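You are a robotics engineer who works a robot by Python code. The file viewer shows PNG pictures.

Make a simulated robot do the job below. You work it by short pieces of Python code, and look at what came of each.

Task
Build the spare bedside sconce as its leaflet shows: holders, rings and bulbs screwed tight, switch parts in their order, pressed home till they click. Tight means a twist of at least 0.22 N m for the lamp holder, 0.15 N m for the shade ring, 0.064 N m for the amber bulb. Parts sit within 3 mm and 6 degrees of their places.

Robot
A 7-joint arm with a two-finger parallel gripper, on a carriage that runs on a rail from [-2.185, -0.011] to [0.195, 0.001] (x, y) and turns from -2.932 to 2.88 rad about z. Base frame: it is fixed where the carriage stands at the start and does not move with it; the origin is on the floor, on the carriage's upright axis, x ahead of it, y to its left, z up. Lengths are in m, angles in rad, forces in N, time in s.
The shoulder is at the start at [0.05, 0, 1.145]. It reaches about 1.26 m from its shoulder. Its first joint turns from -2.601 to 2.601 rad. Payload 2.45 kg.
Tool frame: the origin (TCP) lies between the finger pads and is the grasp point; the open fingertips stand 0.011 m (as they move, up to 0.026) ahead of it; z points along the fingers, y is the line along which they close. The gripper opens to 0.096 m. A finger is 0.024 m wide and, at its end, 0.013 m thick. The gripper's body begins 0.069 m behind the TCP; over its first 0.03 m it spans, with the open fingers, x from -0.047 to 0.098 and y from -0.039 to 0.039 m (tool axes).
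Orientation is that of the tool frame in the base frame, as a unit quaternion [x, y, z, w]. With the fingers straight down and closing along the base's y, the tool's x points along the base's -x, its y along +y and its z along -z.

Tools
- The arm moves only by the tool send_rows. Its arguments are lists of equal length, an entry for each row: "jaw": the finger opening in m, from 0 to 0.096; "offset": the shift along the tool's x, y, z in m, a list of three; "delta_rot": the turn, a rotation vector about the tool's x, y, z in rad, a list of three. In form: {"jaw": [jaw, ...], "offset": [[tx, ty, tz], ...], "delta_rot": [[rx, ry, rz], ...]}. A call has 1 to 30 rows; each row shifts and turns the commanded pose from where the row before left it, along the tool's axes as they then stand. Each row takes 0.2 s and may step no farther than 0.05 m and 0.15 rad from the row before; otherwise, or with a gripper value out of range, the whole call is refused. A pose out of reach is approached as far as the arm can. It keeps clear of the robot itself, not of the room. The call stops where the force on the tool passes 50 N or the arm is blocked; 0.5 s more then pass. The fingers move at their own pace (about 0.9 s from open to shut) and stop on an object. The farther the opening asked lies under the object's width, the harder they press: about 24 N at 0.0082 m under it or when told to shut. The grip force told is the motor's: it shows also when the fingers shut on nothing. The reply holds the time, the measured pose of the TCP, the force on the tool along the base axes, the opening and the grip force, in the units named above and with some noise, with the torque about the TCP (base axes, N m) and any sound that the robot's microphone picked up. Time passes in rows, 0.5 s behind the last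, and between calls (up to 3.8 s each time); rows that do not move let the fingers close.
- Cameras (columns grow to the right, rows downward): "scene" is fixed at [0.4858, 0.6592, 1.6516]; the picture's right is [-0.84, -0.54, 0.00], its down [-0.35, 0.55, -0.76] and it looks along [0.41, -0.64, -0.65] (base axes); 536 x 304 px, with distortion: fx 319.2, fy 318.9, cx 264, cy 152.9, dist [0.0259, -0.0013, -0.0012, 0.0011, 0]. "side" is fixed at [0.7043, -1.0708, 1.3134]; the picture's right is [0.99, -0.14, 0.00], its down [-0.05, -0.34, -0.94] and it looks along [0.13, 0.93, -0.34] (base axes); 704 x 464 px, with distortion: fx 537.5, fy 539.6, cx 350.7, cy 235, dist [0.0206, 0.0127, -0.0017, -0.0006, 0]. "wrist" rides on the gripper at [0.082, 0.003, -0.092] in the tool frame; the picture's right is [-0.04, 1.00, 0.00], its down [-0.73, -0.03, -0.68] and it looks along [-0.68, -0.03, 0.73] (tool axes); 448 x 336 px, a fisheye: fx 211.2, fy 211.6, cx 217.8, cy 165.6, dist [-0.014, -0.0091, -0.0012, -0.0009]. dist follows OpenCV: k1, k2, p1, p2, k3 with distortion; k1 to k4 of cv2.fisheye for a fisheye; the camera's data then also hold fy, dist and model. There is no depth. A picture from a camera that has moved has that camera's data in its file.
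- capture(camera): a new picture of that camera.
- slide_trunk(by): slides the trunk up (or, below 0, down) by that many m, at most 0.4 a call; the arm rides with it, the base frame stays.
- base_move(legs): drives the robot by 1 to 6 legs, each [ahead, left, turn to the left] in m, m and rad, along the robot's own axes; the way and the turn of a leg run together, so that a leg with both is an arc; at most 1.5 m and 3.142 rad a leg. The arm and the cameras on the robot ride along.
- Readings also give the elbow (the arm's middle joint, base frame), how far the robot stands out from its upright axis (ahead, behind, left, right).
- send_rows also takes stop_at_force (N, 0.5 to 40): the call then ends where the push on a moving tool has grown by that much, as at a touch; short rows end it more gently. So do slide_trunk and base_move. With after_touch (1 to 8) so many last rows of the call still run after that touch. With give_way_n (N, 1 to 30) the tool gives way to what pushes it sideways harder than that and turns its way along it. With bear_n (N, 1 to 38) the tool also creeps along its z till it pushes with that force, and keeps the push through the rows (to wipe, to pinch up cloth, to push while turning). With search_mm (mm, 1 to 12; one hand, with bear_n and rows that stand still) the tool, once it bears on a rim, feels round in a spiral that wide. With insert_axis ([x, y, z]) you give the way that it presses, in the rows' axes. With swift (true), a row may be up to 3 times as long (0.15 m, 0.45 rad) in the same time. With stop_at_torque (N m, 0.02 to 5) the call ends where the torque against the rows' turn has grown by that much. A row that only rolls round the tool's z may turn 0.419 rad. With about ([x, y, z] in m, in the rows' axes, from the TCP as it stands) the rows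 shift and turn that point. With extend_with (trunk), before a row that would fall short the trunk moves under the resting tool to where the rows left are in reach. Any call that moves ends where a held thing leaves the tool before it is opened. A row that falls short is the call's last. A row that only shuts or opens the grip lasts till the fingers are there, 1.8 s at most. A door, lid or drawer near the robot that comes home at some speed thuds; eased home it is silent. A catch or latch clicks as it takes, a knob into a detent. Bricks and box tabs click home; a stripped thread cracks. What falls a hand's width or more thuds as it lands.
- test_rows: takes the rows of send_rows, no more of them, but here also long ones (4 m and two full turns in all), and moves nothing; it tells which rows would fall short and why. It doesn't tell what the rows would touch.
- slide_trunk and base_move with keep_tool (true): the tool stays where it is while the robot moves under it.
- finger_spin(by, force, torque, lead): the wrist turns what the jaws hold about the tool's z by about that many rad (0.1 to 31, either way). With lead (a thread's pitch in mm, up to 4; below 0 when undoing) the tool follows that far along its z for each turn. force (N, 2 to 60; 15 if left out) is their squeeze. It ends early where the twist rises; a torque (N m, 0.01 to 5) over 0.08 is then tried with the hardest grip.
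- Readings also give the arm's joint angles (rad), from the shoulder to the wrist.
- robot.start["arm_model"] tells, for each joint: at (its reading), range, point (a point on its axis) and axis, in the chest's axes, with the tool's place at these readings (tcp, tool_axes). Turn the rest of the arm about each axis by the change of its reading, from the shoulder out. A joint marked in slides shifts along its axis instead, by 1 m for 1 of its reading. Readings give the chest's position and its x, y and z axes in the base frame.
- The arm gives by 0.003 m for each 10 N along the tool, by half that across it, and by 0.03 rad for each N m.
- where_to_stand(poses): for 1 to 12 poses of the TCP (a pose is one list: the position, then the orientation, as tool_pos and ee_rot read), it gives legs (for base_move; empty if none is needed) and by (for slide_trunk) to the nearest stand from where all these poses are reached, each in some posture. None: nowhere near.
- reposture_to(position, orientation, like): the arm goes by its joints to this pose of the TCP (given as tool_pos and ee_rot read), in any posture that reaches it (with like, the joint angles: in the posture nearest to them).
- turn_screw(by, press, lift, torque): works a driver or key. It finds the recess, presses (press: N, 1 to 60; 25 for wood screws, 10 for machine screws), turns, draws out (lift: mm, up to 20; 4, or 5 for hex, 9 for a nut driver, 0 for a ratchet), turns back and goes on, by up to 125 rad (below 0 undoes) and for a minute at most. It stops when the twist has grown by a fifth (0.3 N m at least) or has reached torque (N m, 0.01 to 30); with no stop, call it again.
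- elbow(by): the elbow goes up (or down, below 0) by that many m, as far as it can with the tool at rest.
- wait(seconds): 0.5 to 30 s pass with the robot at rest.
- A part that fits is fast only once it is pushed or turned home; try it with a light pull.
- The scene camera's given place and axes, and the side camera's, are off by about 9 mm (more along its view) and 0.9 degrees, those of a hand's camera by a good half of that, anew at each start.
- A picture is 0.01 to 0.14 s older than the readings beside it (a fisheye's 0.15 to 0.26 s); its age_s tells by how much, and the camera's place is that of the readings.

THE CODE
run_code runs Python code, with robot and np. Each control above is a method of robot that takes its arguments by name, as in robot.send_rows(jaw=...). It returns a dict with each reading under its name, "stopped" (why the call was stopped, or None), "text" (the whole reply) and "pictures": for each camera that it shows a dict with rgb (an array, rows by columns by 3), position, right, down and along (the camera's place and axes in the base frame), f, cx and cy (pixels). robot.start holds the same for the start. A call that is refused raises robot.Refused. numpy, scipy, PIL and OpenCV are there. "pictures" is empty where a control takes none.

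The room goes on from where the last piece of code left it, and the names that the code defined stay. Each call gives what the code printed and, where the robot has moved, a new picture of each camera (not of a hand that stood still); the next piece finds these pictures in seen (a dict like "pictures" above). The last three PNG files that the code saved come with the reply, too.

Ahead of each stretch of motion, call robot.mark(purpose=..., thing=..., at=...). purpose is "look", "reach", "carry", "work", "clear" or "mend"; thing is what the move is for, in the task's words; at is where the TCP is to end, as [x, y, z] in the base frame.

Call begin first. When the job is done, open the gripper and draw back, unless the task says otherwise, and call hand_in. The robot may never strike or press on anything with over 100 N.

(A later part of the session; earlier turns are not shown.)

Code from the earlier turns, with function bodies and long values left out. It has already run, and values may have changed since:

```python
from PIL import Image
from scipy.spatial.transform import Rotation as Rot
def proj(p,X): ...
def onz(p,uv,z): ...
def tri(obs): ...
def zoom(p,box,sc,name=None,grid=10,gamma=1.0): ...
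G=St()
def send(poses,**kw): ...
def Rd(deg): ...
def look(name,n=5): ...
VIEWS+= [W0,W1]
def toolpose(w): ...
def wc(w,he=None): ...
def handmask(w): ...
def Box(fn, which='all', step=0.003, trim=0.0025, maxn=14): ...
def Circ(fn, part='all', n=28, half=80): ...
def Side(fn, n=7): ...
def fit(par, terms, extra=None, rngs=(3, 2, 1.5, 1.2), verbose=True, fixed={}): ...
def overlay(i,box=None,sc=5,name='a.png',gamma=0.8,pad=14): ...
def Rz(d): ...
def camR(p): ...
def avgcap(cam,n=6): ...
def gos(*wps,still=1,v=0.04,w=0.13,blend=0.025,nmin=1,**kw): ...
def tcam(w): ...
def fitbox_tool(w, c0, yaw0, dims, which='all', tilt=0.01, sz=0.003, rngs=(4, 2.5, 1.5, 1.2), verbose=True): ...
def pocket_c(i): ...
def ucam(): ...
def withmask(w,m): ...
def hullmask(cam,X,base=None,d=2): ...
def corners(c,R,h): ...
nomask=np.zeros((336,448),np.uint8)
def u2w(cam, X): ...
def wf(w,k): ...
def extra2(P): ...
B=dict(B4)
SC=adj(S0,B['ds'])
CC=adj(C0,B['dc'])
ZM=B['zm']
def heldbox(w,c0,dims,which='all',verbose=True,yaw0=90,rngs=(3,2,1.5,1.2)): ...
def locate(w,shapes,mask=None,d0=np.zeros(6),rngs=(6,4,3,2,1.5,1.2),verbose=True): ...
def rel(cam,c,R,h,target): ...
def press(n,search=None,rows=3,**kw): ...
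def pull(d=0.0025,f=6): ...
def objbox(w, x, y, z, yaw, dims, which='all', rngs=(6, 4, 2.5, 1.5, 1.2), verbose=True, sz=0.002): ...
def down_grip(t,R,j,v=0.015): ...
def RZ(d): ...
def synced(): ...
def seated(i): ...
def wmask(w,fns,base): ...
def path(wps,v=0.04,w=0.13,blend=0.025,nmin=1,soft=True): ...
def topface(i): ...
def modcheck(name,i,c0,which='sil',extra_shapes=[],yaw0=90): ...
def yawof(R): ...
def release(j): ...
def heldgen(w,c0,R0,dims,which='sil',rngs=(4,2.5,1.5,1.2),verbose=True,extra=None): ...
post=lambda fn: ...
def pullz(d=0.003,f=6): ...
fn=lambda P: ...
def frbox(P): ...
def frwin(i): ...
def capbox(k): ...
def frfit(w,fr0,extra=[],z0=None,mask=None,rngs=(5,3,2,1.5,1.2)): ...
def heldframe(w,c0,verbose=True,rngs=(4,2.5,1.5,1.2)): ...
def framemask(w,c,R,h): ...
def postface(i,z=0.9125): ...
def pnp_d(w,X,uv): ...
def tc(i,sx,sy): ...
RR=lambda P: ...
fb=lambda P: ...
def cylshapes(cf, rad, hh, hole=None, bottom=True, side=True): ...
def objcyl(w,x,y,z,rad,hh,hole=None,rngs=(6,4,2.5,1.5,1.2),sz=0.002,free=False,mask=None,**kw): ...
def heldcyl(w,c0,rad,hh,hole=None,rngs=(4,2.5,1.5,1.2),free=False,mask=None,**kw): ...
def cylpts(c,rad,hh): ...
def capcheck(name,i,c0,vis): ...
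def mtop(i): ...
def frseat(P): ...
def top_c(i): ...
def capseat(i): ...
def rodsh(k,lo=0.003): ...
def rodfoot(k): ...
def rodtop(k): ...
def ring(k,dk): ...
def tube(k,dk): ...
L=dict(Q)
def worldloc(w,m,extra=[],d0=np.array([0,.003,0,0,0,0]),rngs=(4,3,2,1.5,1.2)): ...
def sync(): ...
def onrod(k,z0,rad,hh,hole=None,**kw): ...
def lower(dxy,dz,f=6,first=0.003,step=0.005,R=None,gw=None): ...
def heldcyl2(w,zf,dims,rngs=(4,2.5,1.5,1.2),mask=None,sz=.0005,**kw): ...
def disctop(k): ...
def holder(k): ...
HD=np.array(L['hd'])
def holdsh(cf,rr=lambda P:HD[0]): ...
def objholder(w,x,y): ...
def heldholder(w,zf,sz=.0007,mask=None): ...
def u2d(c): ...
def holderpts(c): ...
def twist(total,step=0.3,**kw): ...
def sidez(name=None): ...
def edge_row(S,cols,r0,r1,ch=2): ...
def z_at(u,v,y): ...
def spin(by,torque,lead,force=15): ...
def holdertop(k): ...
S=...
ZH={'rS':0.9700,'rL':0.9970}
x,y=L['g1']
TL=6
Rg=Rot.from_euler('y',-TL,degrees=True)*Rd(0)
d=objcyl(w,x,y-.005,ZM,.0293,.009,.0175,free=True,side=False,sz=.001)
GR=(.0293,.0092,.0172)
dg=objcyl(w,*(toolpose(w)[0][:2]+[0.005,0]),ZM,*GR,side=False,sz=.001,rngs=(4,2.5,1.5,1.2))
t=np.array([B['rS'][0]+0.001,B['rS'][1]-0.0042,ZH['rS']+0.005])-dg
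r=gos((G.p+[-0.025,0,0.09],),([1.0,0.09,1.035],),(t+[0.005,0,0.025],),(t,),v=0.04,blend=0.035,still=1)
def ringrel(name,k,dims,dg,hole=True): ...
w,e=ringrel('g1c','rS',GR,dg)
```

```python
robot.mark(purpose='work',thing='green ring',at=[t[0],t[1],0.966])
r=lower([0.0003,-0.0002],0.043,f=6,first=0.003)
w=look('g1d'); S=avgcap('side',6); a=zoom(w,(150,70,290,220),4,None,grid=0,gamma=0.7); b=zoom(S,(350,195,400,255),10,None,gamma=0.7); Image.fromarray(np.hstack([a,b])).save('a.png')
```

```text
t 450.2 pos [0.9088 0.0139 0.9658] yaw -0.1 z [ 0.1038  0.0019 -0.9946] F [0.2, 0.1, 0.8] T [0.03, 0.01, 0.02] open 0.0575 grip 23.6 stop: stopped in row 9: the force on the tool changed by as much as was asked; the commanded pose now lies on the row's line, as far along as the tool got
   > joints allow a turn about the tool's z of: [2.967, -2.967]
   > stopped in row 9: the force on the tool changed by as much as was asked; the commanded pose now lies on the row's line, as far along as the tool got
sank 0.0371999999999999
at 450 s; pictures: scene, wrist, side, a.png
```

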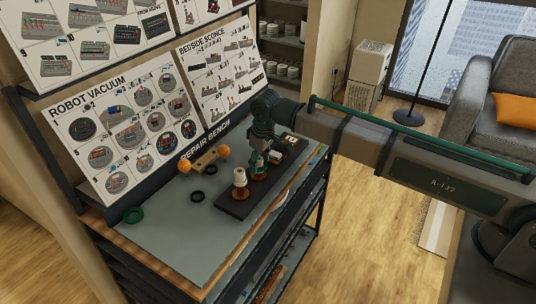

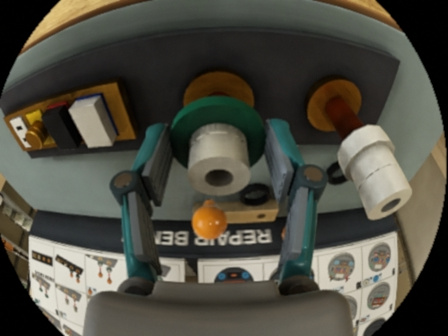

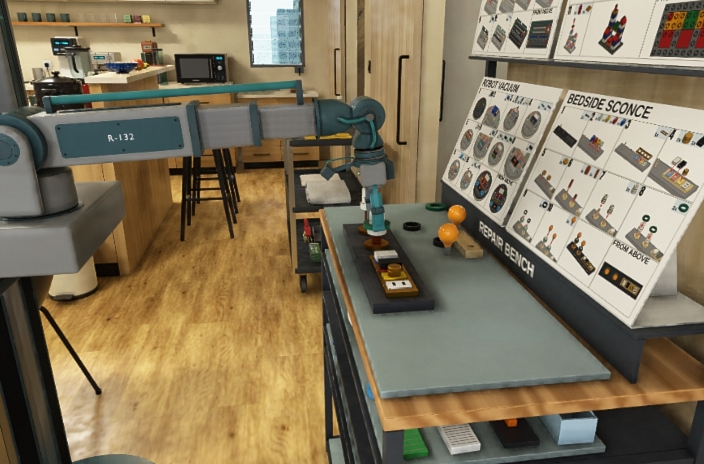

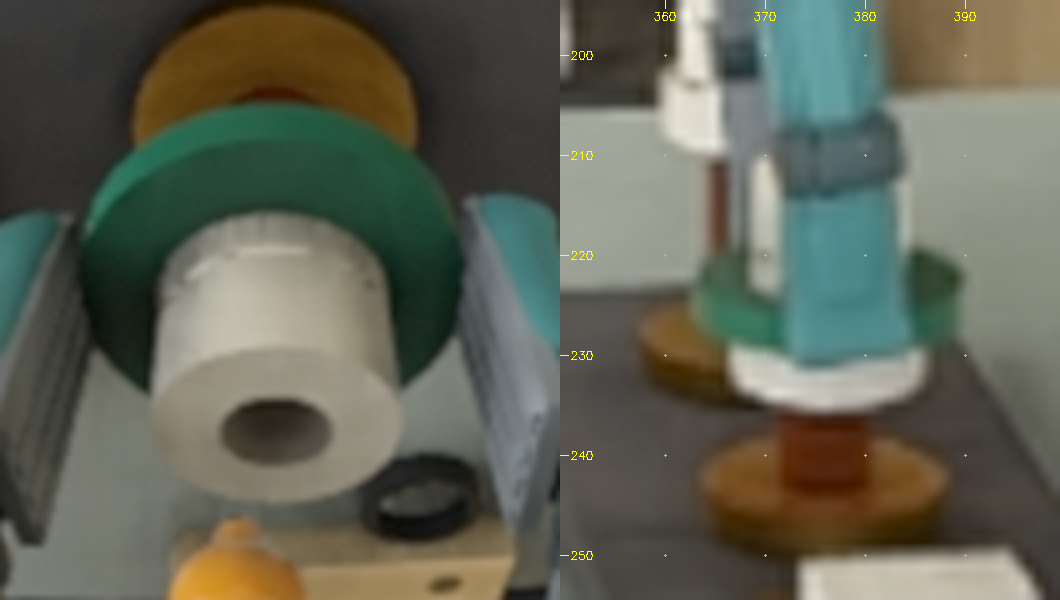

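```python
robot.mark(purpose='clear',thing='green ring',at=list(G.p+[0,0,0.05]))
r=release(0.070); sync()
x,y=L['g2']; Rg=Rot.from_euler('y',-10,degrees=True)*Rd(0)
robot.mark(purpose='reach',thing='second green ring',at=[x-0.007,y,0.897])
r=gos((G.p+[0,0,0.055],),([1.02,0.10,1.03],Rg),([x-0.03,y-0.015,0.99],),([x-0.0075,y-0.007,0.925],),still=1,blend=0.035)
w=look('g2a'); d=objcyl(w,x,y-.007,ZM,*GR,side=False,sz=.001); overlay(0,sc=4)
```

```text
t 451.2 pos [0.9089 0.0139 0.9658] yaw -0.2 z [ 0.1038  0.0018 -0.9946] F [0.2, 0.1, -0.2] T [-0.03, -0.02, -0.01] open 0.0695 grip 0.0 stop: None
   > mean force: [-0.07, -0.13, -0.04]
   > joints allow a turn about the tool's z of: [2.967, -2.967]
t 455.3 pos [1.1361 0.3408 0.9234] yaw -0.1 z [ 0.1714 -0.0022 -0.9852] F [-0.2, 0.7, -0.6] T [0.02, 0.03, -0.02] open 0.0695 grip 0.1 stop: None
   > joints allow a turn about the tool's z of: [2.618, -3.316]
foot - tcp [  8.2   1.  -53.5] r,h,ri [29.3  9.2 17.2] foot [1.1469 0.3416 0.8697]
at 455 s; pictures: scene, wrist, side, a.png
```

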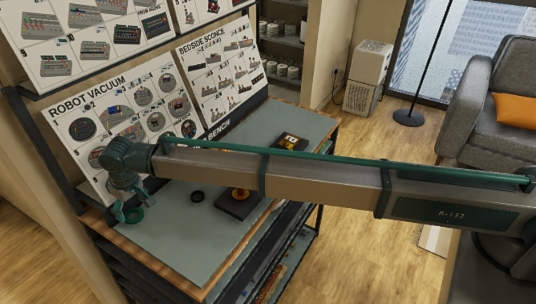

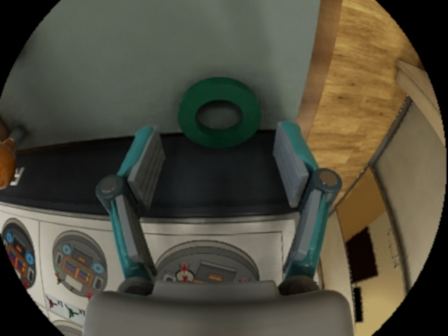

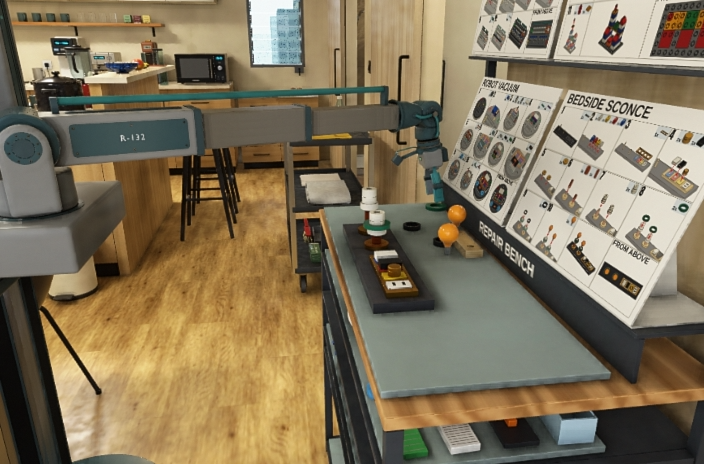

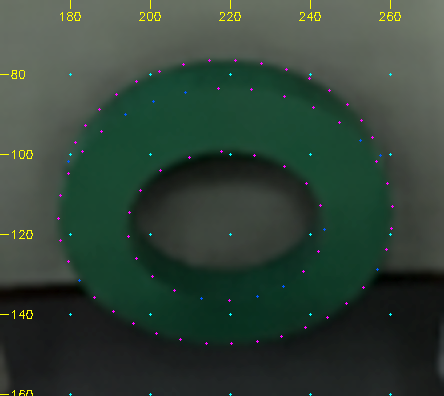

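```python
r=down_grip(G.p+[0.0028,d[1],d[2]+0.0283],G.R,0.046)
assert 0.055<r['opening']<0.062
w=look('g2b'); dg=objcyl(w,*(toolpose(w)[0][:2]+[0.005,0]),ZM,*GR,side=False,sz=.001,rngs=(4,2.5,1.5,1.2))
t=np.array([B['rL'][0]+0.001,B['rL'][1]-0.0042,ZH['rL']+0.005])-dg
robot.mark(purpose='carry',thing='second green ring',at=[t[0],t[1],0.993])
r=gos((G.p+[-0.025,0,0.09],),(t+[0.06,0.06,0.025],),(t+[0.003,0.003,0.022],),(t,),v=0.04,blend=0.035,still=1)
w,e=ringrel('g2c','rL',GR,dg)
```

```text
t 457.1 pos [1.1424 0.3407 0.8999] yaw -0.1 z [ 0.1734 -0.0002 -0.9849] F [0.6, 0.2, 1.1] T [-0.04, -0.02, 0.03] open 0.0587 grip 24.4 stop: None
   > joints allow a turn about the tool's z of: [2.618, -3.316]
foot - tcp [  5.1   0.  -28.6] r,h,ri [29.3  9.2 17.2] foot [1.1458 0.3401 0.8704]
t 460.8 pos [0.9051 0.1112 1.0297] yaw -0.1 z [ 0.1714 -0.0022 -0.9852] F [0.3, 0.4, 0.0] T [-0.02, 0.01, 0.0] open 0.0587 grip 23.7 stop: None
   > joints allow a turn about the tool's z of: [2.793, -3.142]
d [-0.0024  0.0042 -0.0015  0.0005 -0.0024 -0.0004] +- [0.0003 0.0003 0.0002 0.0012 0.0017 0.0008]
med|e| [(0.28, 346)]
in hand [  4.9609  -0.1022 -28.698 ] foot-holder top [-1.8634 -0.9718  3.2959]
at 461 s; pictures: scene, wrist, side, a.png, b.png
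```

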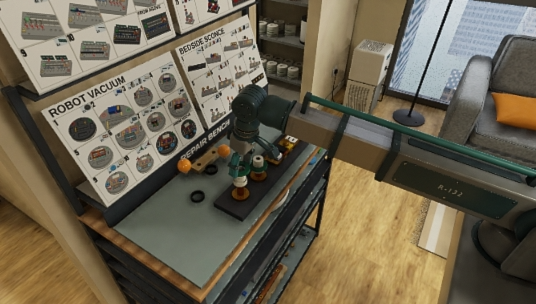

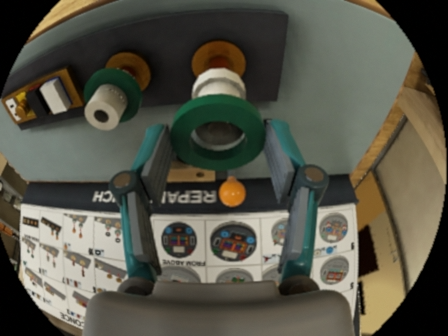

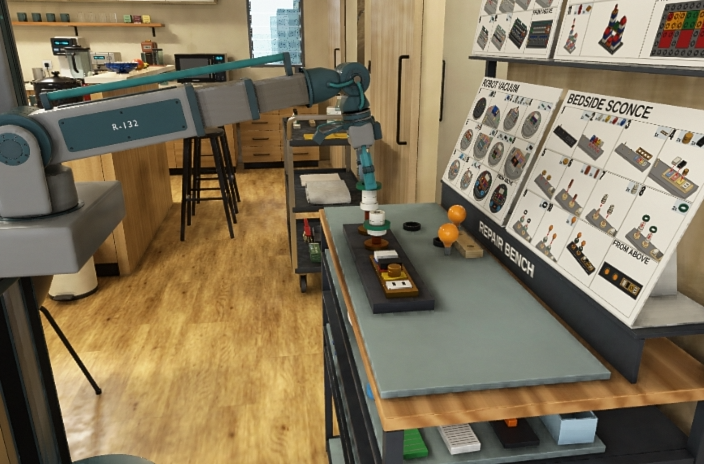

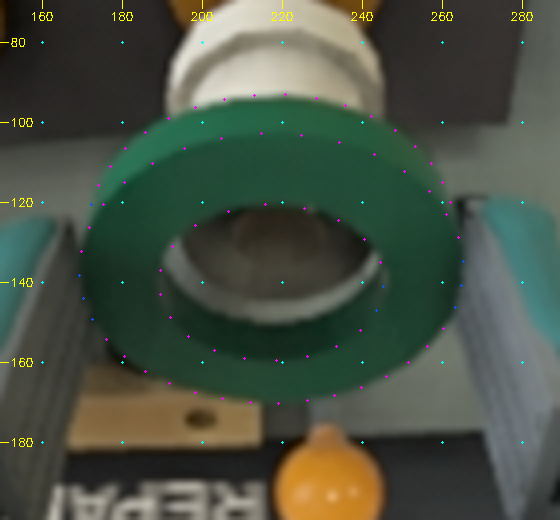

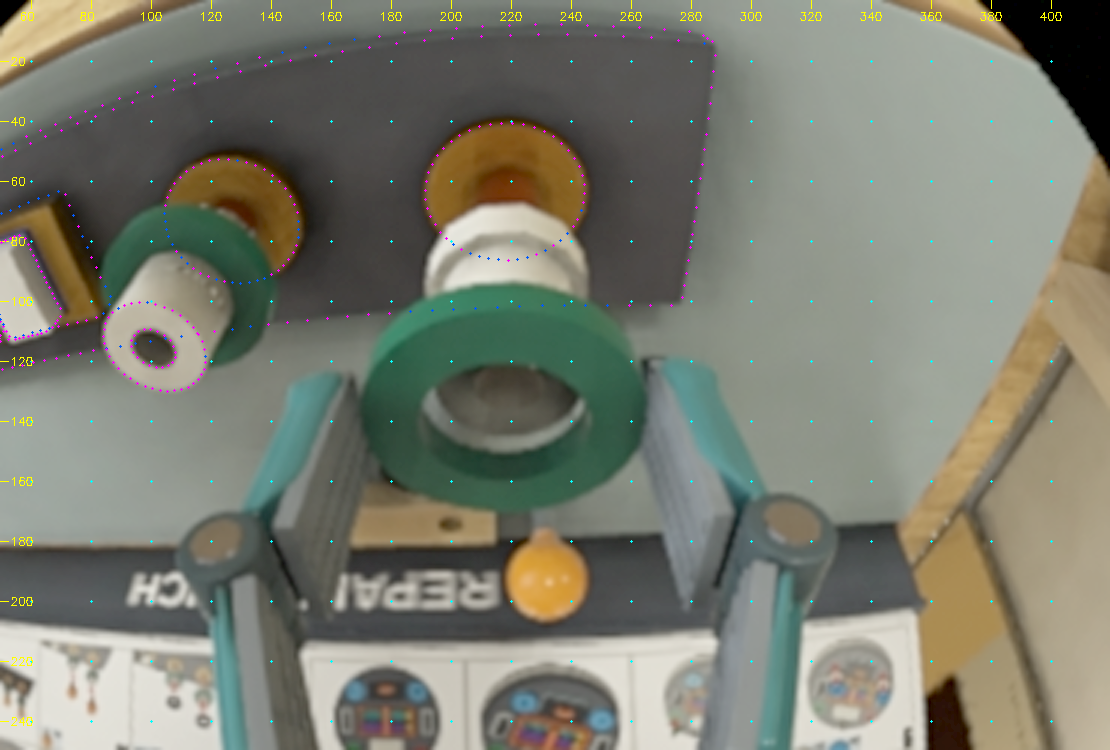

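```python
robot.mark(purpose='work',thing='second green ring',at=[t[0],t[1],0.995])
r=lower([0.0015,0.0009],0.040,f=6,first=0.0008)
w=look('g2d'); S=avgcap('side',6); a=zoom(w,(150,70,290,220),4,None,grid=0,gamma=0.7); b=zoom(S,(345,175,395,235),10,None,gamma=0.7); Image.fromarray(np.hstack([a,b])).save('a.png')
print('foot',r['tool_pos'][2]-0.0287)
```

```text
t 463.4 pos [0.9076 0.1125 0.9936] yaw -0.1 z [ 0.1734 -0.0022 -0.9849] F [0.6, 0.0, -0.1] T [-0.02, -0.04, 0.0] open 0.0587 grip 24.2 stop: stopped in row 9: the force on the tool changed by as much as was asked; the commanded pose now lies on the row's line, as far along as the tool got
   > joints allow a turn about the tool's z of: [2.793, -3.142]
   > stopped in row 9: the force on the tool changed by as much as was asked; the commanded pose now lies on the row's line, as far along as the tool got
sank 0.03610000000000002
foot 0.9649000000000001
at 463 s; pictures: scene, wrist, side, a.png
```

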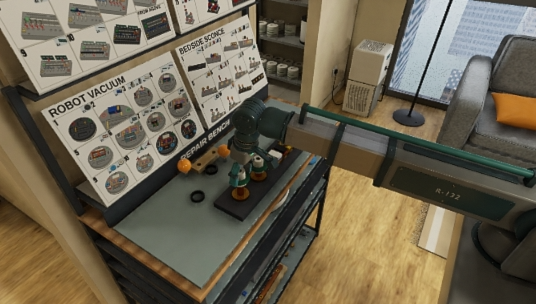

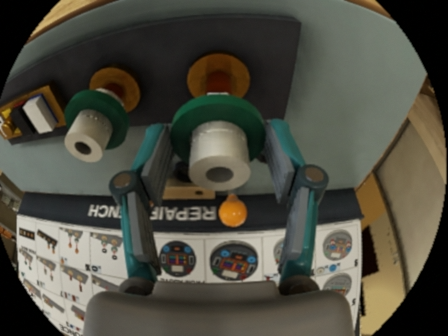

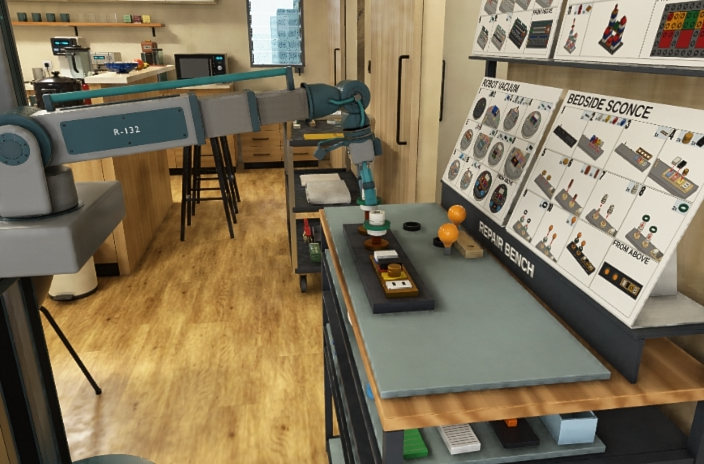

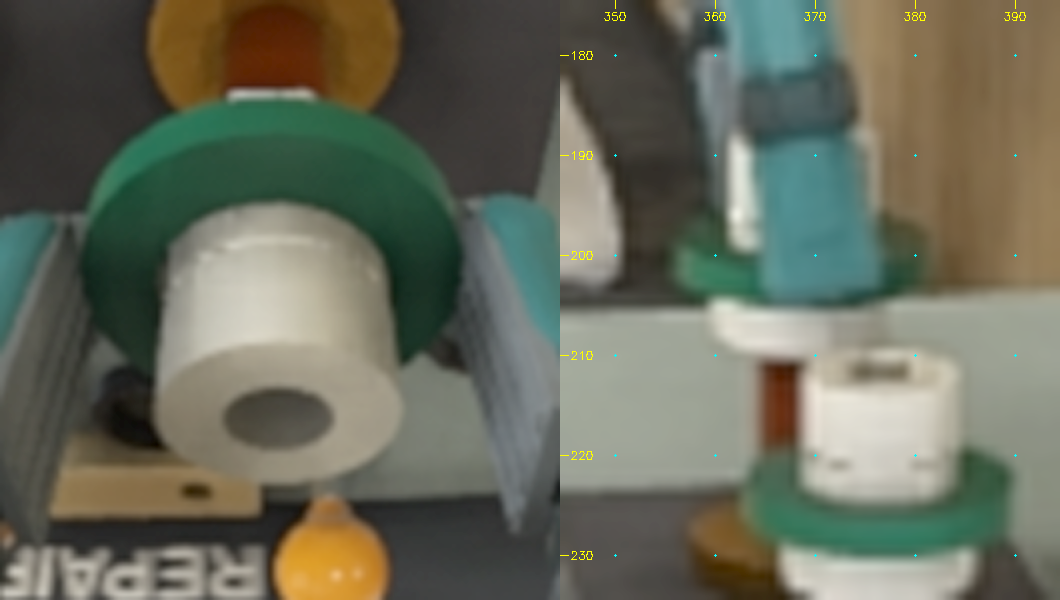

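```python
robot.mark(purpose='clear',thing='second green ring',at=list(G.p+[0,0,0.05]))
r=release(0.070); sync()
x,y=L['k1']
robot.mark(purpose='reach',thing='shade ring',at=[x,y,0.899])
r=gos((G.p+[-0.003,0,0.045],),([x-0.01,y-0.01,1.0],Rd(88),0.056),([x+0.001,y-0.006,0.925],Rd(90)),still=1,blend=0.025,w=0.145)
w=look('k1a'); d=objcyl(w,x,y-.006,ZM,.0215,.0104,.0168,free=True,side=False,sz=.001); overlay(0,sc=6,gamma=0.5)
V={v['name']:v for v in VIEWS}
def rack(P): return (np.array([P['rk'][0],P['rk'][1],ZM+P['rkd'][2]/2]),Rz(P['rk'][2]),P['rkd']/2)
print(onz(SC,[(465.3,257),(483,256.5)],ZM),onz(CC,[(199,172.5)],ZM),onz(CC,[(190.5,166),(198.5,170),(214,146)],ZM+.016))
```

```text
t 464.1 pos [0.9075 0.1124 0.9936] yaw -0.1 z [ 0.1734 -0.0022 -0.9849] F [-0.1, -0.3, -0.9] T [-0.01, 0.01, -0.01] open 0.0698 grip 0.1 stop: None
   > mean force: [0.02, 0.26, -0.27]
   > joints allow a turn about the tool's z of: [2.793, -3.142]
t 468.3 pos [1.0359 0.1817 0.9262] yaw 90.0 z [-0.0014 -0.0014 -1.    ] F [-0.7, 0.2, -0.3] T [0.01, 0.01, -0.05] open 0.0555 grip 0.0 stop: None
   > joints allow a turn about the tool's z of: [4.363, -1.571]
foot - tcp [  0.   -1.8 -56.7] r,h,ri [22.1 10.9 17.3] foot [1.0355 0.1804 0.8696]
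[[ 1.1055 -0.0237  0.8696]
 [ 1.1453 -0.0265  0.8696]] [1.1064 0.0963 0.8696] [[ 1.1405  0.0989  0.8856]
 [ 1.1034  0.0994  0.8856]
 [ 1.142  -0.0325  0.8856]]
at 468 s; pictures: scene, wrist, side, a.png
```

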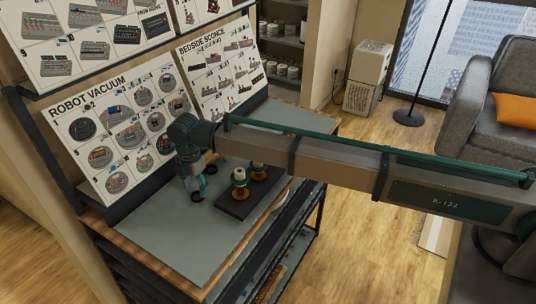

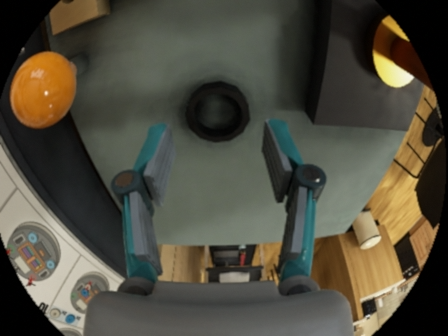

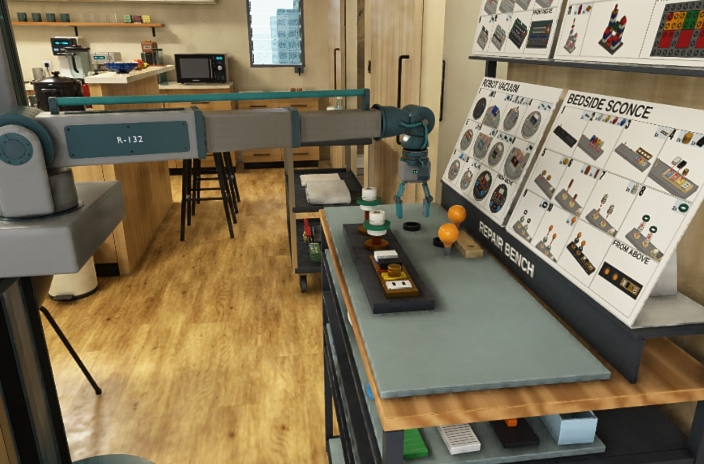

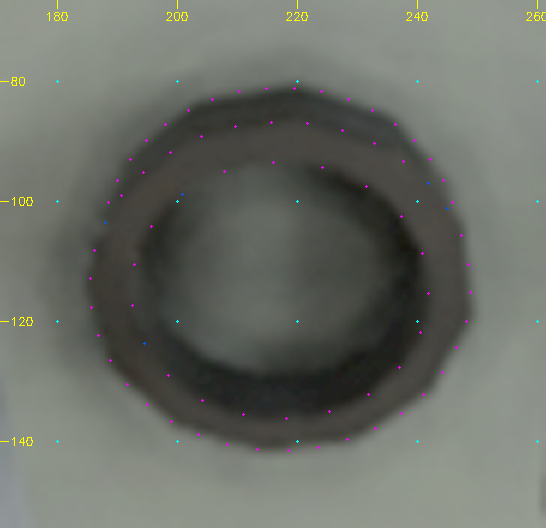

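```python
KR=(.0221,.0109,.0173)
r=down_grip(G.p+[d[0],d[1],d[2]+0.0298],G.R,0.032)
assert 0.040<r['opening']<0.048
w=look('k1b'); dg=objcyl(w,*(toolpose(w)[0][:2]),ZM,*KR,side=False,sz=.001,rngs=(4,2.5,1.5,1.2))
t=np.array([B['rL'][0]+0.0015,B['rL'][1]-0.0042,ZH['rL']+0.005])-dg
robot.mark(purpose='carry',thing='shade ring',at=[t[0],t[1],1.025])
r=gos((G.p+[-0.005,0,0.11],),(t+[0.03,0.017,0.022],),(t+[0.002,0.001,0.018],),(t,),v=0.04,blend=0.03,still=1)
def ringrel2(name,k,dims,dg):
    # ring and the holder's top in one picture
    w=look(name); p,R=toolpose(w); cam0=wc(w)
    P=fit(dict(c=(p+dg,[.002,.002,.0005]),r=(dims[0],.0004),ri=(dims[2],.0004)),[(w,lambda P:cam0,cylshapes(lambda P:P['c'],lambda P:P['r'],lambda P:dims[1],lambda P:P['ri'],side=False))],rngs=(3,2,1.5,1.2),verbose=False)
    c=P['c']; a=overlay(0,(160,60,280,190),5,None,gamma=.55)
    m=hullmask(cam0,cylpts(c,dims[0],dims[1]),handmask(w),d=1)
    zg=ZH[k]-HD[1]+0.016+GR[1]
    sh=[Circ(lambda P:([B[k][0],B[k][1],zg],GR[0]),'near',n=60,half=85),Circ(lambda P:([B[k][0],B[k][1],zg-GR[1]],GR[0]),'near',n=50,half=65),Side(lambda P:([B[k][0],B[k][1],zg+.002],[B[k][0],B[k][1],ZH[k]],HD[0]),n=8)]
    cam=worldloc(w,m,disctop('rS')+disctop('rL')+sh); b=overlay(0,(140,0,300,190),4,None,gamma=.6)
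    cw_=(c-cam0['position'])@camR(cam0).T@camR(cam)+cam['position']; e=cw_-[B[k][0],B[k][1],ZH[k]]; print('in hand',(c-p)*1e3,'foot-holder top',e*1e3)
    Image.fromarray(a).save('a.png'); Image.fromarray(b).save('b.png'); return w,e
w,e=ringrel2('k1c','rL',KR,dg)
```

```text
t 470.2 pos [1.036  0.1802 0.8987] yaw 90.0 z [-0.0014 -0.0014 -1.    ] F [1.1, -0.3, 0.2] T [0.02, -0.05, 0.06] open 0.0455 grip 23.6 stop: None
   > joints allow a turn about the tool's z of: [4.363, -1.571]
foot - tcp [ -0.2   1.3 -28. ] r,h,ri [22.1 10.9 17.3] foot [1.0354 0.1814 0.8711]
t 473.0 pos [0.9134 0.1113 1.0301] yaw 90.0 z [-0.0014 -0.0014 -1.    ] F [-0.5, 0.6, 0.4] T [-0.03, -0.03, 0.0] open 0.0455 grip 24.5 stop: None
   > joints allow a turn about the tool's z of: [4.363, -1.571]
d [-0.0015  0.0053  0.0013 -0.0016 -0.0023  0.0027] +- [0.0005 0.0005 0.0006 0.0031 0.0021 0.0034]
med|e| [(0.27, 121)]
in hand [  0.0055   1.1316 -27.9629] foot-holder top [1.471  1.2232 6.3022]
at 473 s; pictures: scene, wrist, side, a.png, b.png
```

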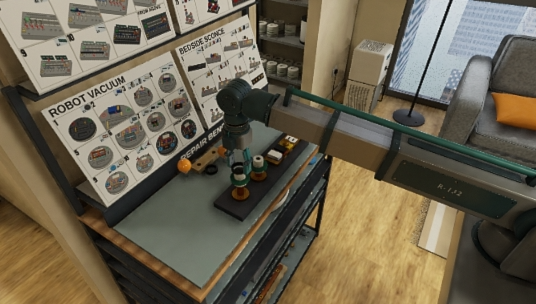

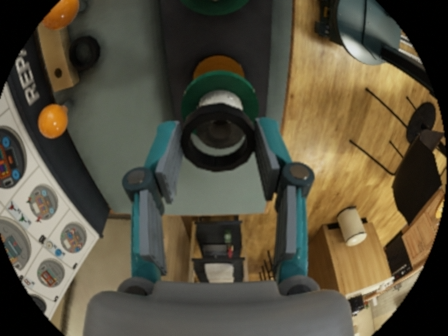

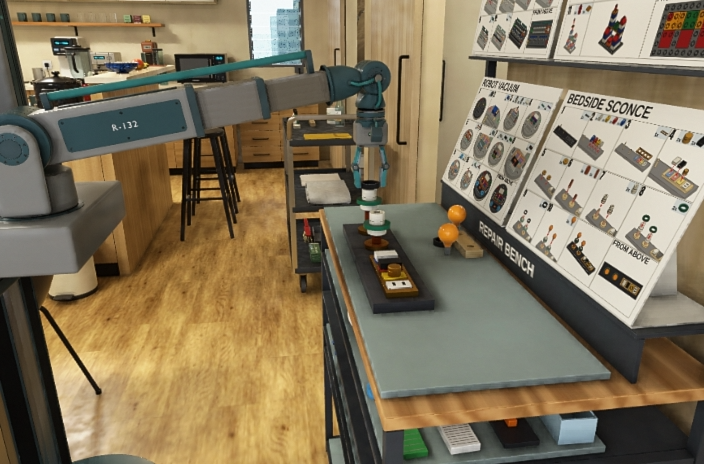

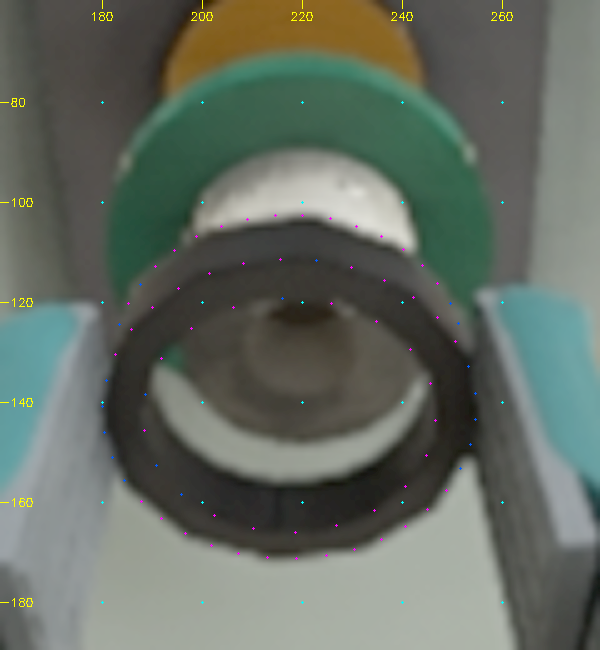

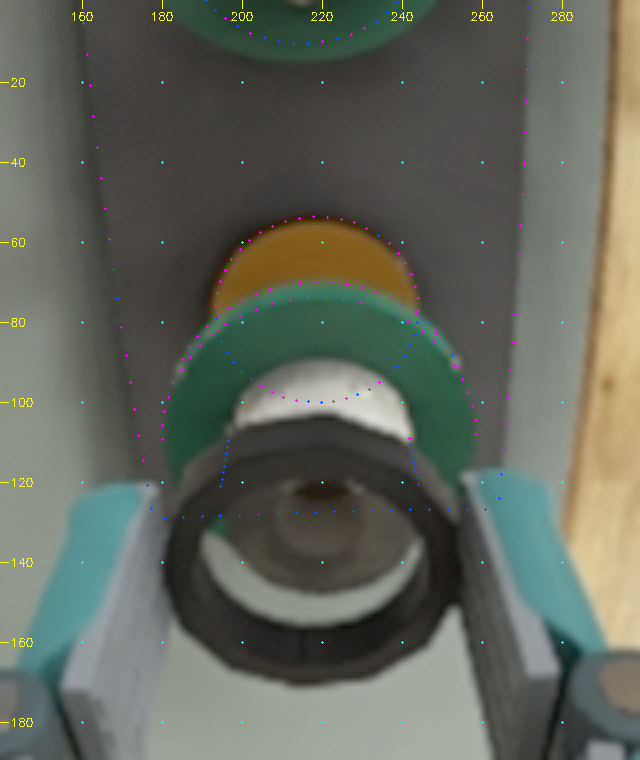

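```python
def top_direct(w,k,ringc,dims):
    cam0=wc(w); cam=w['cam']; h0=(np.array([B[k][0],B[k][1],ZH[k]])-cam['position'])@camR(cam).T@camR(cam0)+cam0['position']
    P=fit(dict(c=(h0,[.002,.002,.0005])),[(withmask(w,nomask),lambda P:cam0,[Circ(lambda P:(P['c'],HD[0]),'far',n=40,half=60),Circ(lambda P:(P['c'],HD[2]),'far',n=30,half=100)])],rngs=(2.5,1.5,1.2),verbose=False)
    print('direct - model',(P['c']-h0)*1e3); return P['c']-h0
dd_=top_direct(w,'rL',None,KR); overlay(0,(180,105,260,165),5,'b.png',gamma=.5)
e2=e-dd_+[0,0.0006,0]; print(e2)
assert np.abs(e2[:2]).max()<0.004
robot.mark(purpose='work',thing='shade ring',at=[t[0],t[1],1.004])
r=lower([-e2[0],-e2[1]],0.028,f=3,first=0.002,step=0.003)
print('foot - holder top',r['tool_pos'][2]-0.029-ZH['rL'])
w=look('k1d'); S=avgcap('side',6); a=zoom(w,(150,70,290,220),4,None,grid=0,gamma=0.6); b=zoom(S,(345,165,395,225),10,None,gamma=0.7); Image.fromarray(np.hstack([a,b])).save('a.png')
```

```text
direct - model [-0.3237  1.1422 -0.01  ]
[0.0018 0.0007 0.0063]
t 474.3 pos [0.9114 0.111  1.0264] yaw 90.0 z [-0.0014 -0.0014 -1.    ] F [0.8, 0.6, -0.1] T [-0.01, 0.0, 0.03] open 0.0455 grip 24.1 stop: stopped in row 4: the force on the tool changed by as much as was asked; the commanded pose now lies on the row's line, as far along as the tool got
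   > joints allow a turn about the tool's z of: [4.363, -1.571]
   > stopped in row 4: the force on the tool changed by as much as was asked; the commanded pose now lies on the row's line, as far along as the tool got
sank 0.0037000000000000366
foot - holder top 0.00039999999999995595
at 474 s; pictures: scene, wrist, side, b.png, a.png
```

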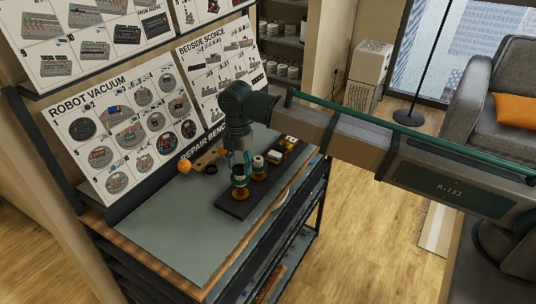

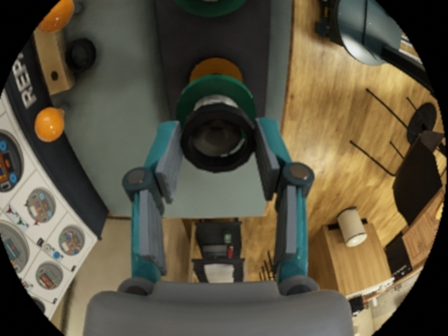

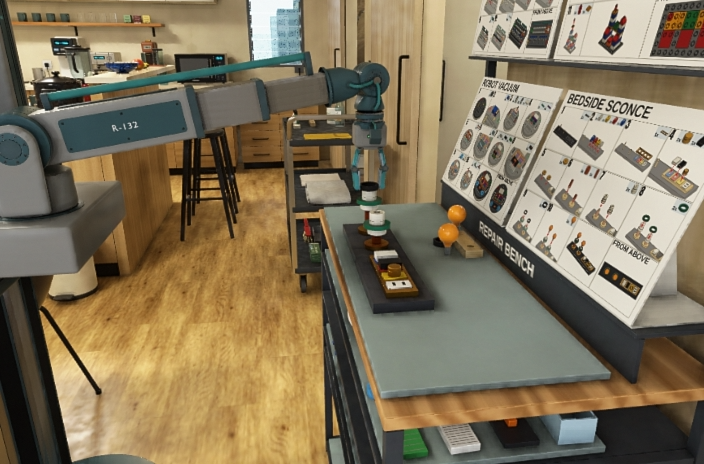

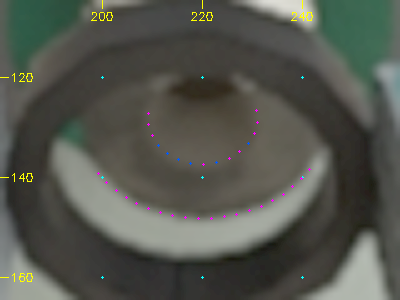

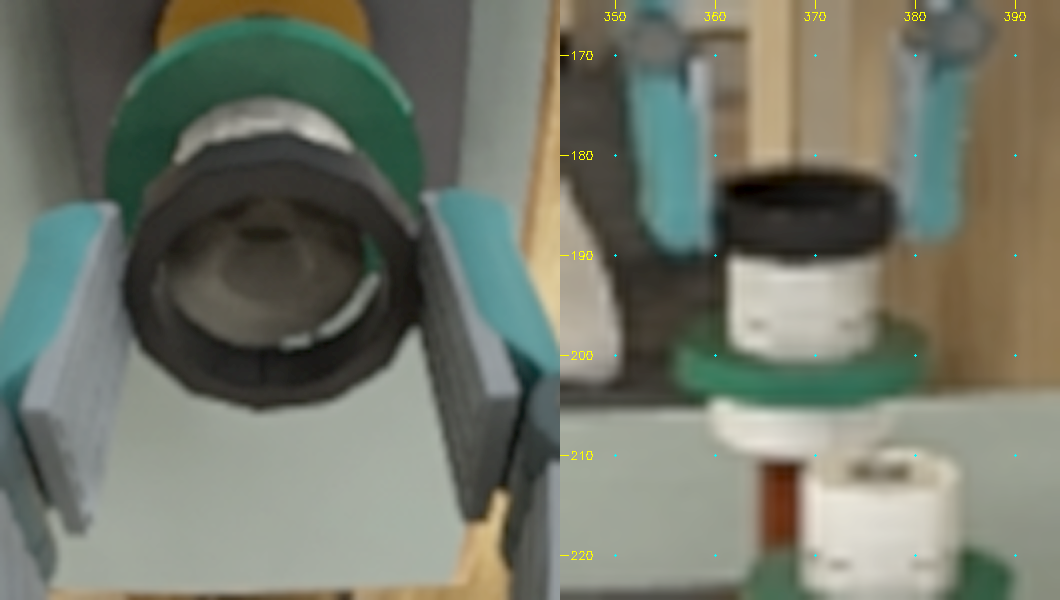

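```python
zoom(w,(175,95,260,180),11,'a.png',grid=10,gamma=0.5)
cam0=wc(w); p,R=toolpose(w)
P=fit(dict(c=(p+[0,.0018,-.029],[.002,.002,.0003]),r=(.0224,.0003),ri=(.0173,.0004),h=(p+[0.0005,.0015,-.029],[.002,.002,.0003])),[(withmask(w,nomask),lambda P:cam0,cylshapes(lambda P:P['c'],lambda P:P['r'],lambda P:KR[1],lambda P:P['ri'],side=False)+[Circ(lambda P:(P['h'],HD[2]),n=30),Circ(lambda P:(P['h']+[0,0,-.022],HD[0]),'near',n=30,half=55)])],rngs=(2.5,1.5,1.2))
print((P['c']-P['h'])*1e3,(P['c']-p)*1e3); overlay(0,(175,85,260,180),6,'b.png',gamma=.5)
```

```text
c [0.9102 0.1142 0.9951] +- [0.0001 0.0002 0.0003]
r 0.0228 +- 0.0001
ri 0.0178 +- 0.0001
h [0.9095 0.1144 0.995 ] +- [0.0002 0.0002 0.0003]
med|e| [(0.33, 84)]
[ 0.7446 -0.1761  0.1191] [ -0.1874   1.9448 -28.8782]
at 474 s; pictures: a.png, b.png
```

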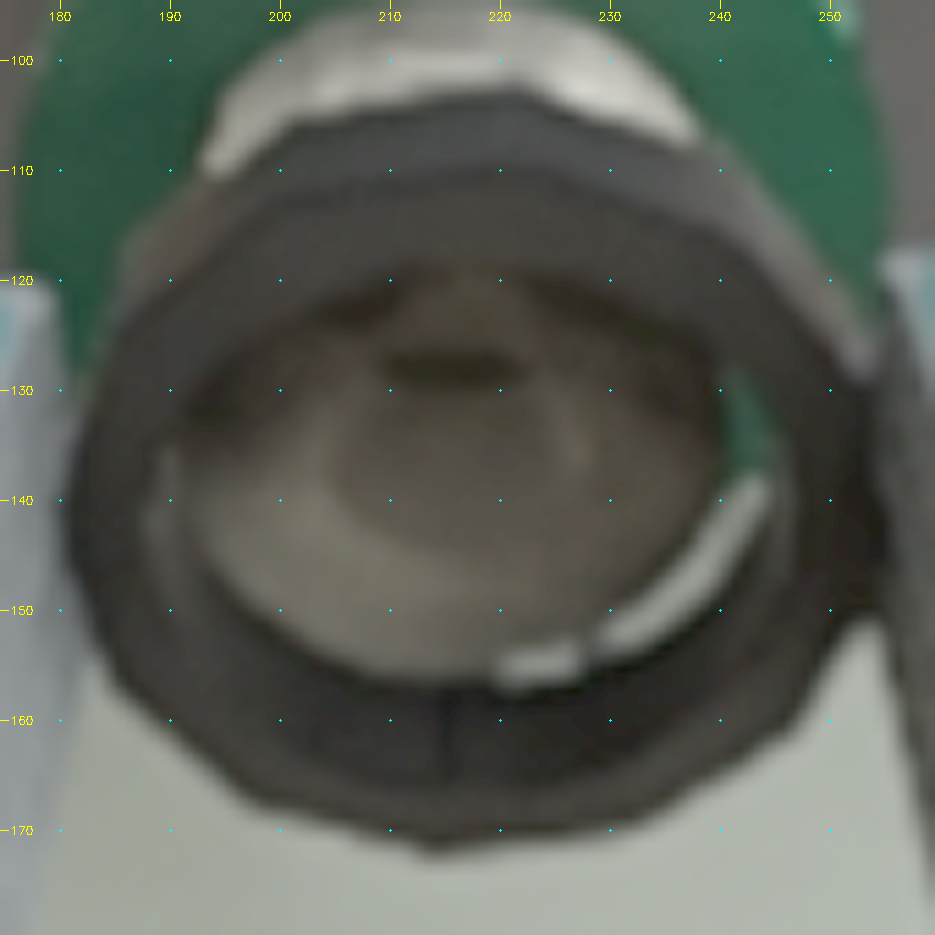

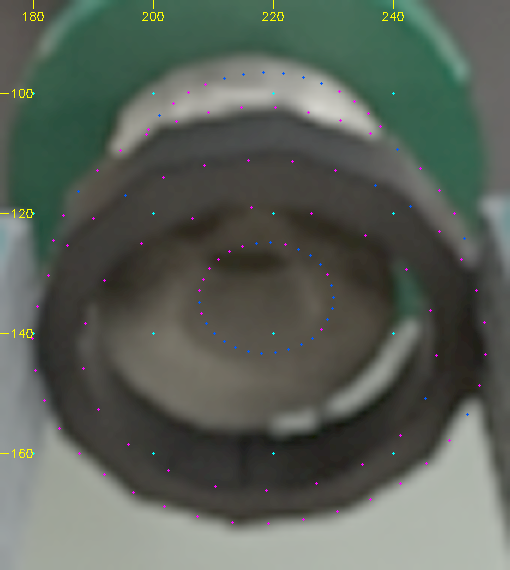

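```python
r=lower([0.0013,-0.0004],0.024,f=3,first=-0.0003,step=0.003)
print('foot - holder top',r['tool_pos'][2]-0.029-ZH['rL'])
w=look('k1e'); S=avgcap('side',6); a=zoom(w,(160,80,280,200),5,None,grid=0,gamma=0.55); b=zoom(S,(345,165,395,225),10,None,gamma=0.7); Image.fromarray(np.hstack([a,b])).save('a.png')
```

```text
t 476.9 pos [0.9126 0.111  1.0073] yaw 90.0 z [-0.0014 -0.0014 -1.    ] F [0.4, 1.4, 0.4] T [0.0, 0.03, 0.01] open 0.045 grip 24.2 stop: stopped in row 10: the force on the tool changed by as much as was asked; the commanded pose now lies on the row's line, as far along as the tool got
   > joints allow a turn about the tool's z of: [4.363, -1.571]
   > stopped in row 10: the force on the tool changed by as much as was asked; the commanded pose now lies on the row's line, as far along as the tool got
sank 0.019099999999999895
foot - holder top -0.01869999999999994
at 477 s; pictures: scene, wrist, side, a.png
```

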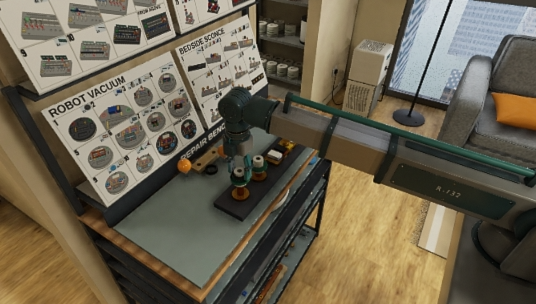

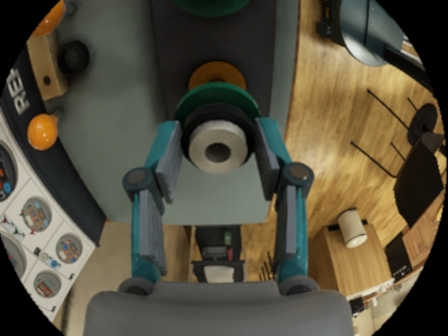

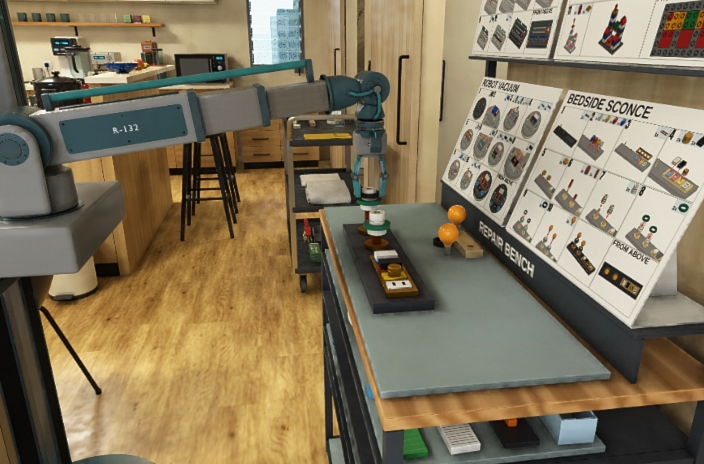

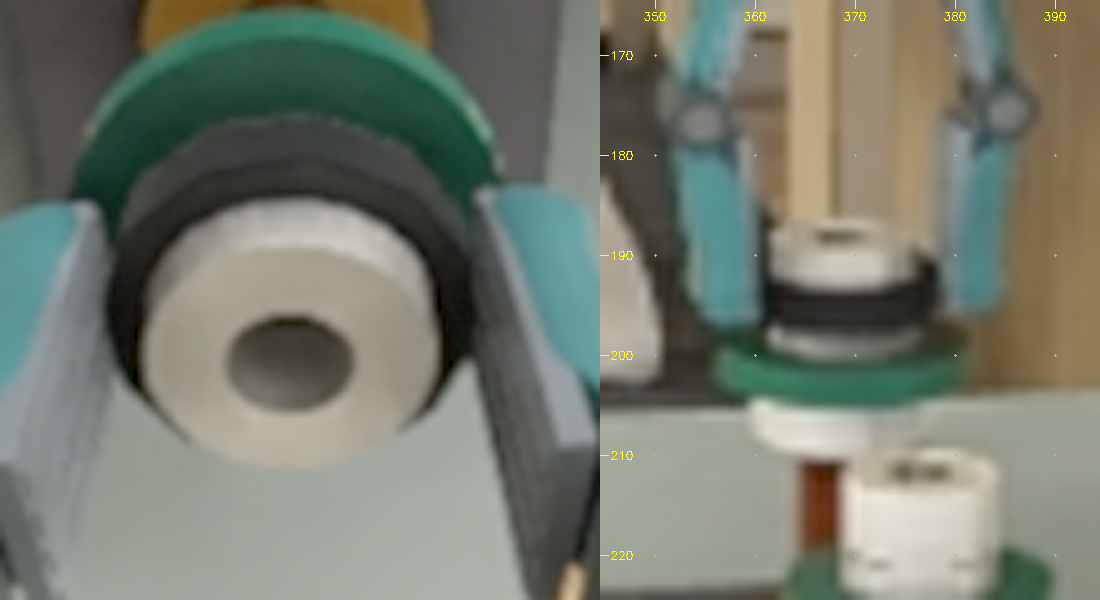

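```python
S_a=S
def ringz(S,k):
    # lower edge of the black ring against the white barrel, side view
    u=proj(SC,[B[k][0],B[k][1],ZH[k]])[0]; c0=int(round(u[0])); v0=int(round(u[1]))
    pr=((S['f32'][v0+2:v0+14,c0-2:c0+3].mean((1,2)))/255)**2.2; return np.round(pr,2)
print(ringz(S_a,'rL'))
try: r=twist(4.2,bear_n=3,stop_at_torque=0.10,about=[-0.0018,0,0])
except robot.Refused as ex:
    print(ex); r=twist(4.2,step=0.149,bear_n=3,stop_at_torque=0.10,about=[-0.0018,0,0])
w=look('k1f'); S=avgcap('side',6); print(ringz(S,'rL')); a=zoom(w,(160,80,280,200),5,None,grid=0,gamma=0.55); b=zoom(S,(345,165,395,225),10,None,gamma=0.7); Image.fromarray(np.hstack([a,b])).save('a.png')
```

```text
[0.4  0.44 0.4  0.19 0.01 0.   0.01 0.01 0.03 0.09 0.08 0.02]
t 480.6 pos [0.9137 0.1137 1.006 ] yaw -150.6 z [-0.0005  0.0019 -1.    ] F [-0.8, 2.4, 3.0] T [0.02, 0.03, 0.01] open 0.045 grip 23.9 stop: None
   > joints allow a turn about the tool's z of: [0.175, -5.76]
sank 0.0013000000000000789 q7 2.794
[0.3  0.22 0.21 0.18 0.04 0.   0.   0.   0.   0.05 0.08 0.02]
at 481 s; pictures: scene, wrist, side, a.png
```

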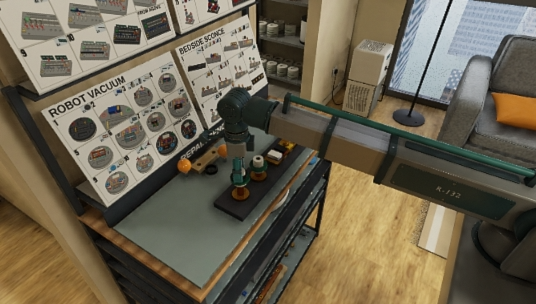

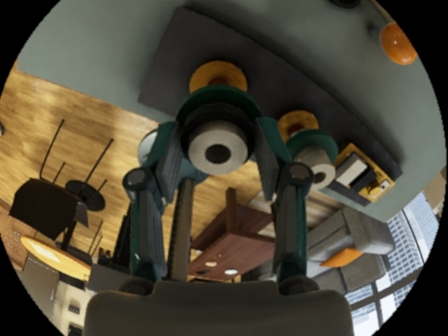

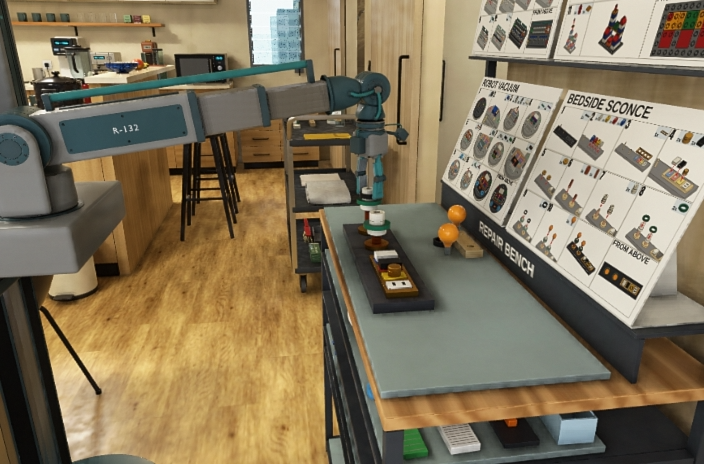

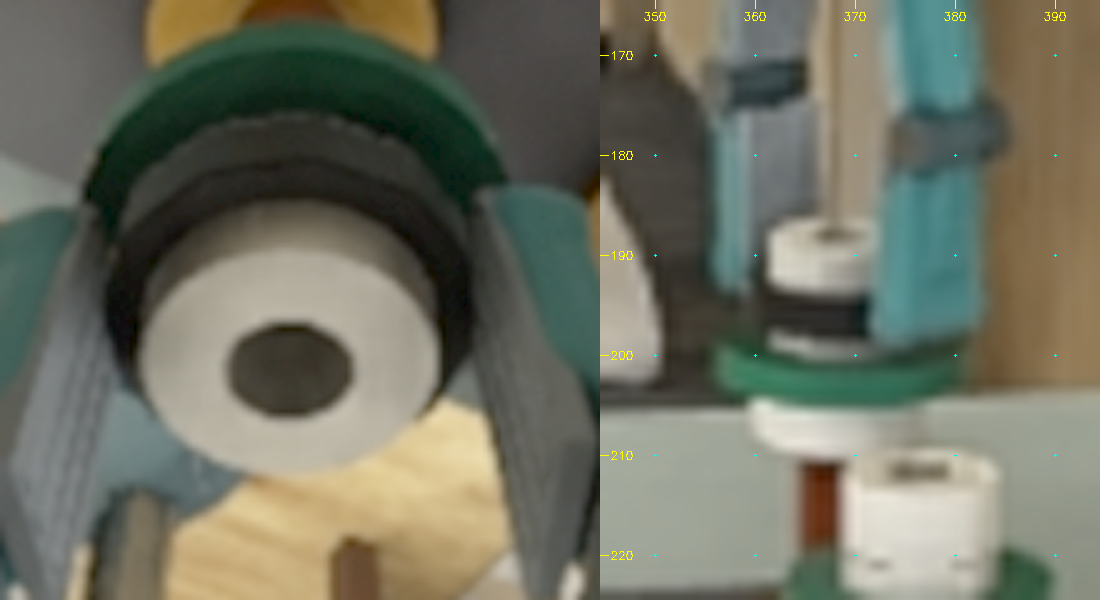

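```python
def axis_in_hand(w,zt):
    U=ucam(); P=fit(dict(c=([0,0,zt],[.002,.002,.001])),[(withmask(w,nomask),lambda P:U,[Circ(lambda P:(P['c'],HD[0]),n=48),Circ(lambda P:(P['c'],HD[2]),n=24)])],rngs=(4,2.5,1.5,1.2),verbose=False); print('holder top in hand',P['c']*1e3); return P['c']
ct=axis_in_hand(w,ZH['rL']-r['tool_pos'][2])
def windback(total,shift,j):
    n=int(np.ceil(abs(total)/0.41)); p=G.p+shift
    ps=[(G.p,G.R,j),(p,G.R*Rot.from_rotvec([0,0,-0.12]),j)]+[(p,G.R*Rot.from_rotvec([0,0,-0.12-(total-0.12)*(i+1)/n]),j) for i in range(n)]
    return send(ps)
assert np.abs(ct[:2]).max()<0.003
r=windback(3.2,u2d(ct)+[0,0,0.0003],0.054)
w=look('k1g'); ct=axis_in_hand(w,ct[2])
r=spin(31,0.20,1.8)
w=look('k1h'); ct=axis_in_hand(w,ct[2]+0.003); S=avgcap('side',6); a=zoom(w,(160,80,280,200),5,None,grid=0,gamma=0.55); b=zoom(S,(345,165,395,225),10,None,gamma=0.7); Image.fromarray(np.hstack([a,b])).save('a.png')
```

```text
holder top in hand [ 1.4322 -0.0187 -8.7478]
t 483.4 pos [0.9126 0.1138 1.0063] yaw 33.1 z [ 0.0019  0.0006 -1.    ] F [-0.5, -0.2, 0.3] T [0.01, 0.02, -0.02] open 0.0536 grip 0.0 stop: None
   > joints allow a turn about the tool's z of: [3.316, -2.443]
holder top in hand [ 0.5927  0.6226 -8.8269]
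t 539.9 pos [0.9118 0.1132 1.0017] yaw -36.7 z [ 0.0013 -0.0025 -1.    ] F [0.6, 0.6, 0.6] T [0.01, 0.0, -0.01] open 0.067 grip 0.0 stop: the twist at the wrist rose to the torque asked for
   > mean force: [-0.12, 0.02, -0.25]
   > fingers rolled: 14.539
   > strokes: 7
   > stopped: the twist at the wrist rose to the torque asked for
sank 0.0045999999999999375 q7 0.808
holder top in hand [ 0.267   0.071  -4.0289]
at 540 s; pictures: scene, wrist, side, a.png
```

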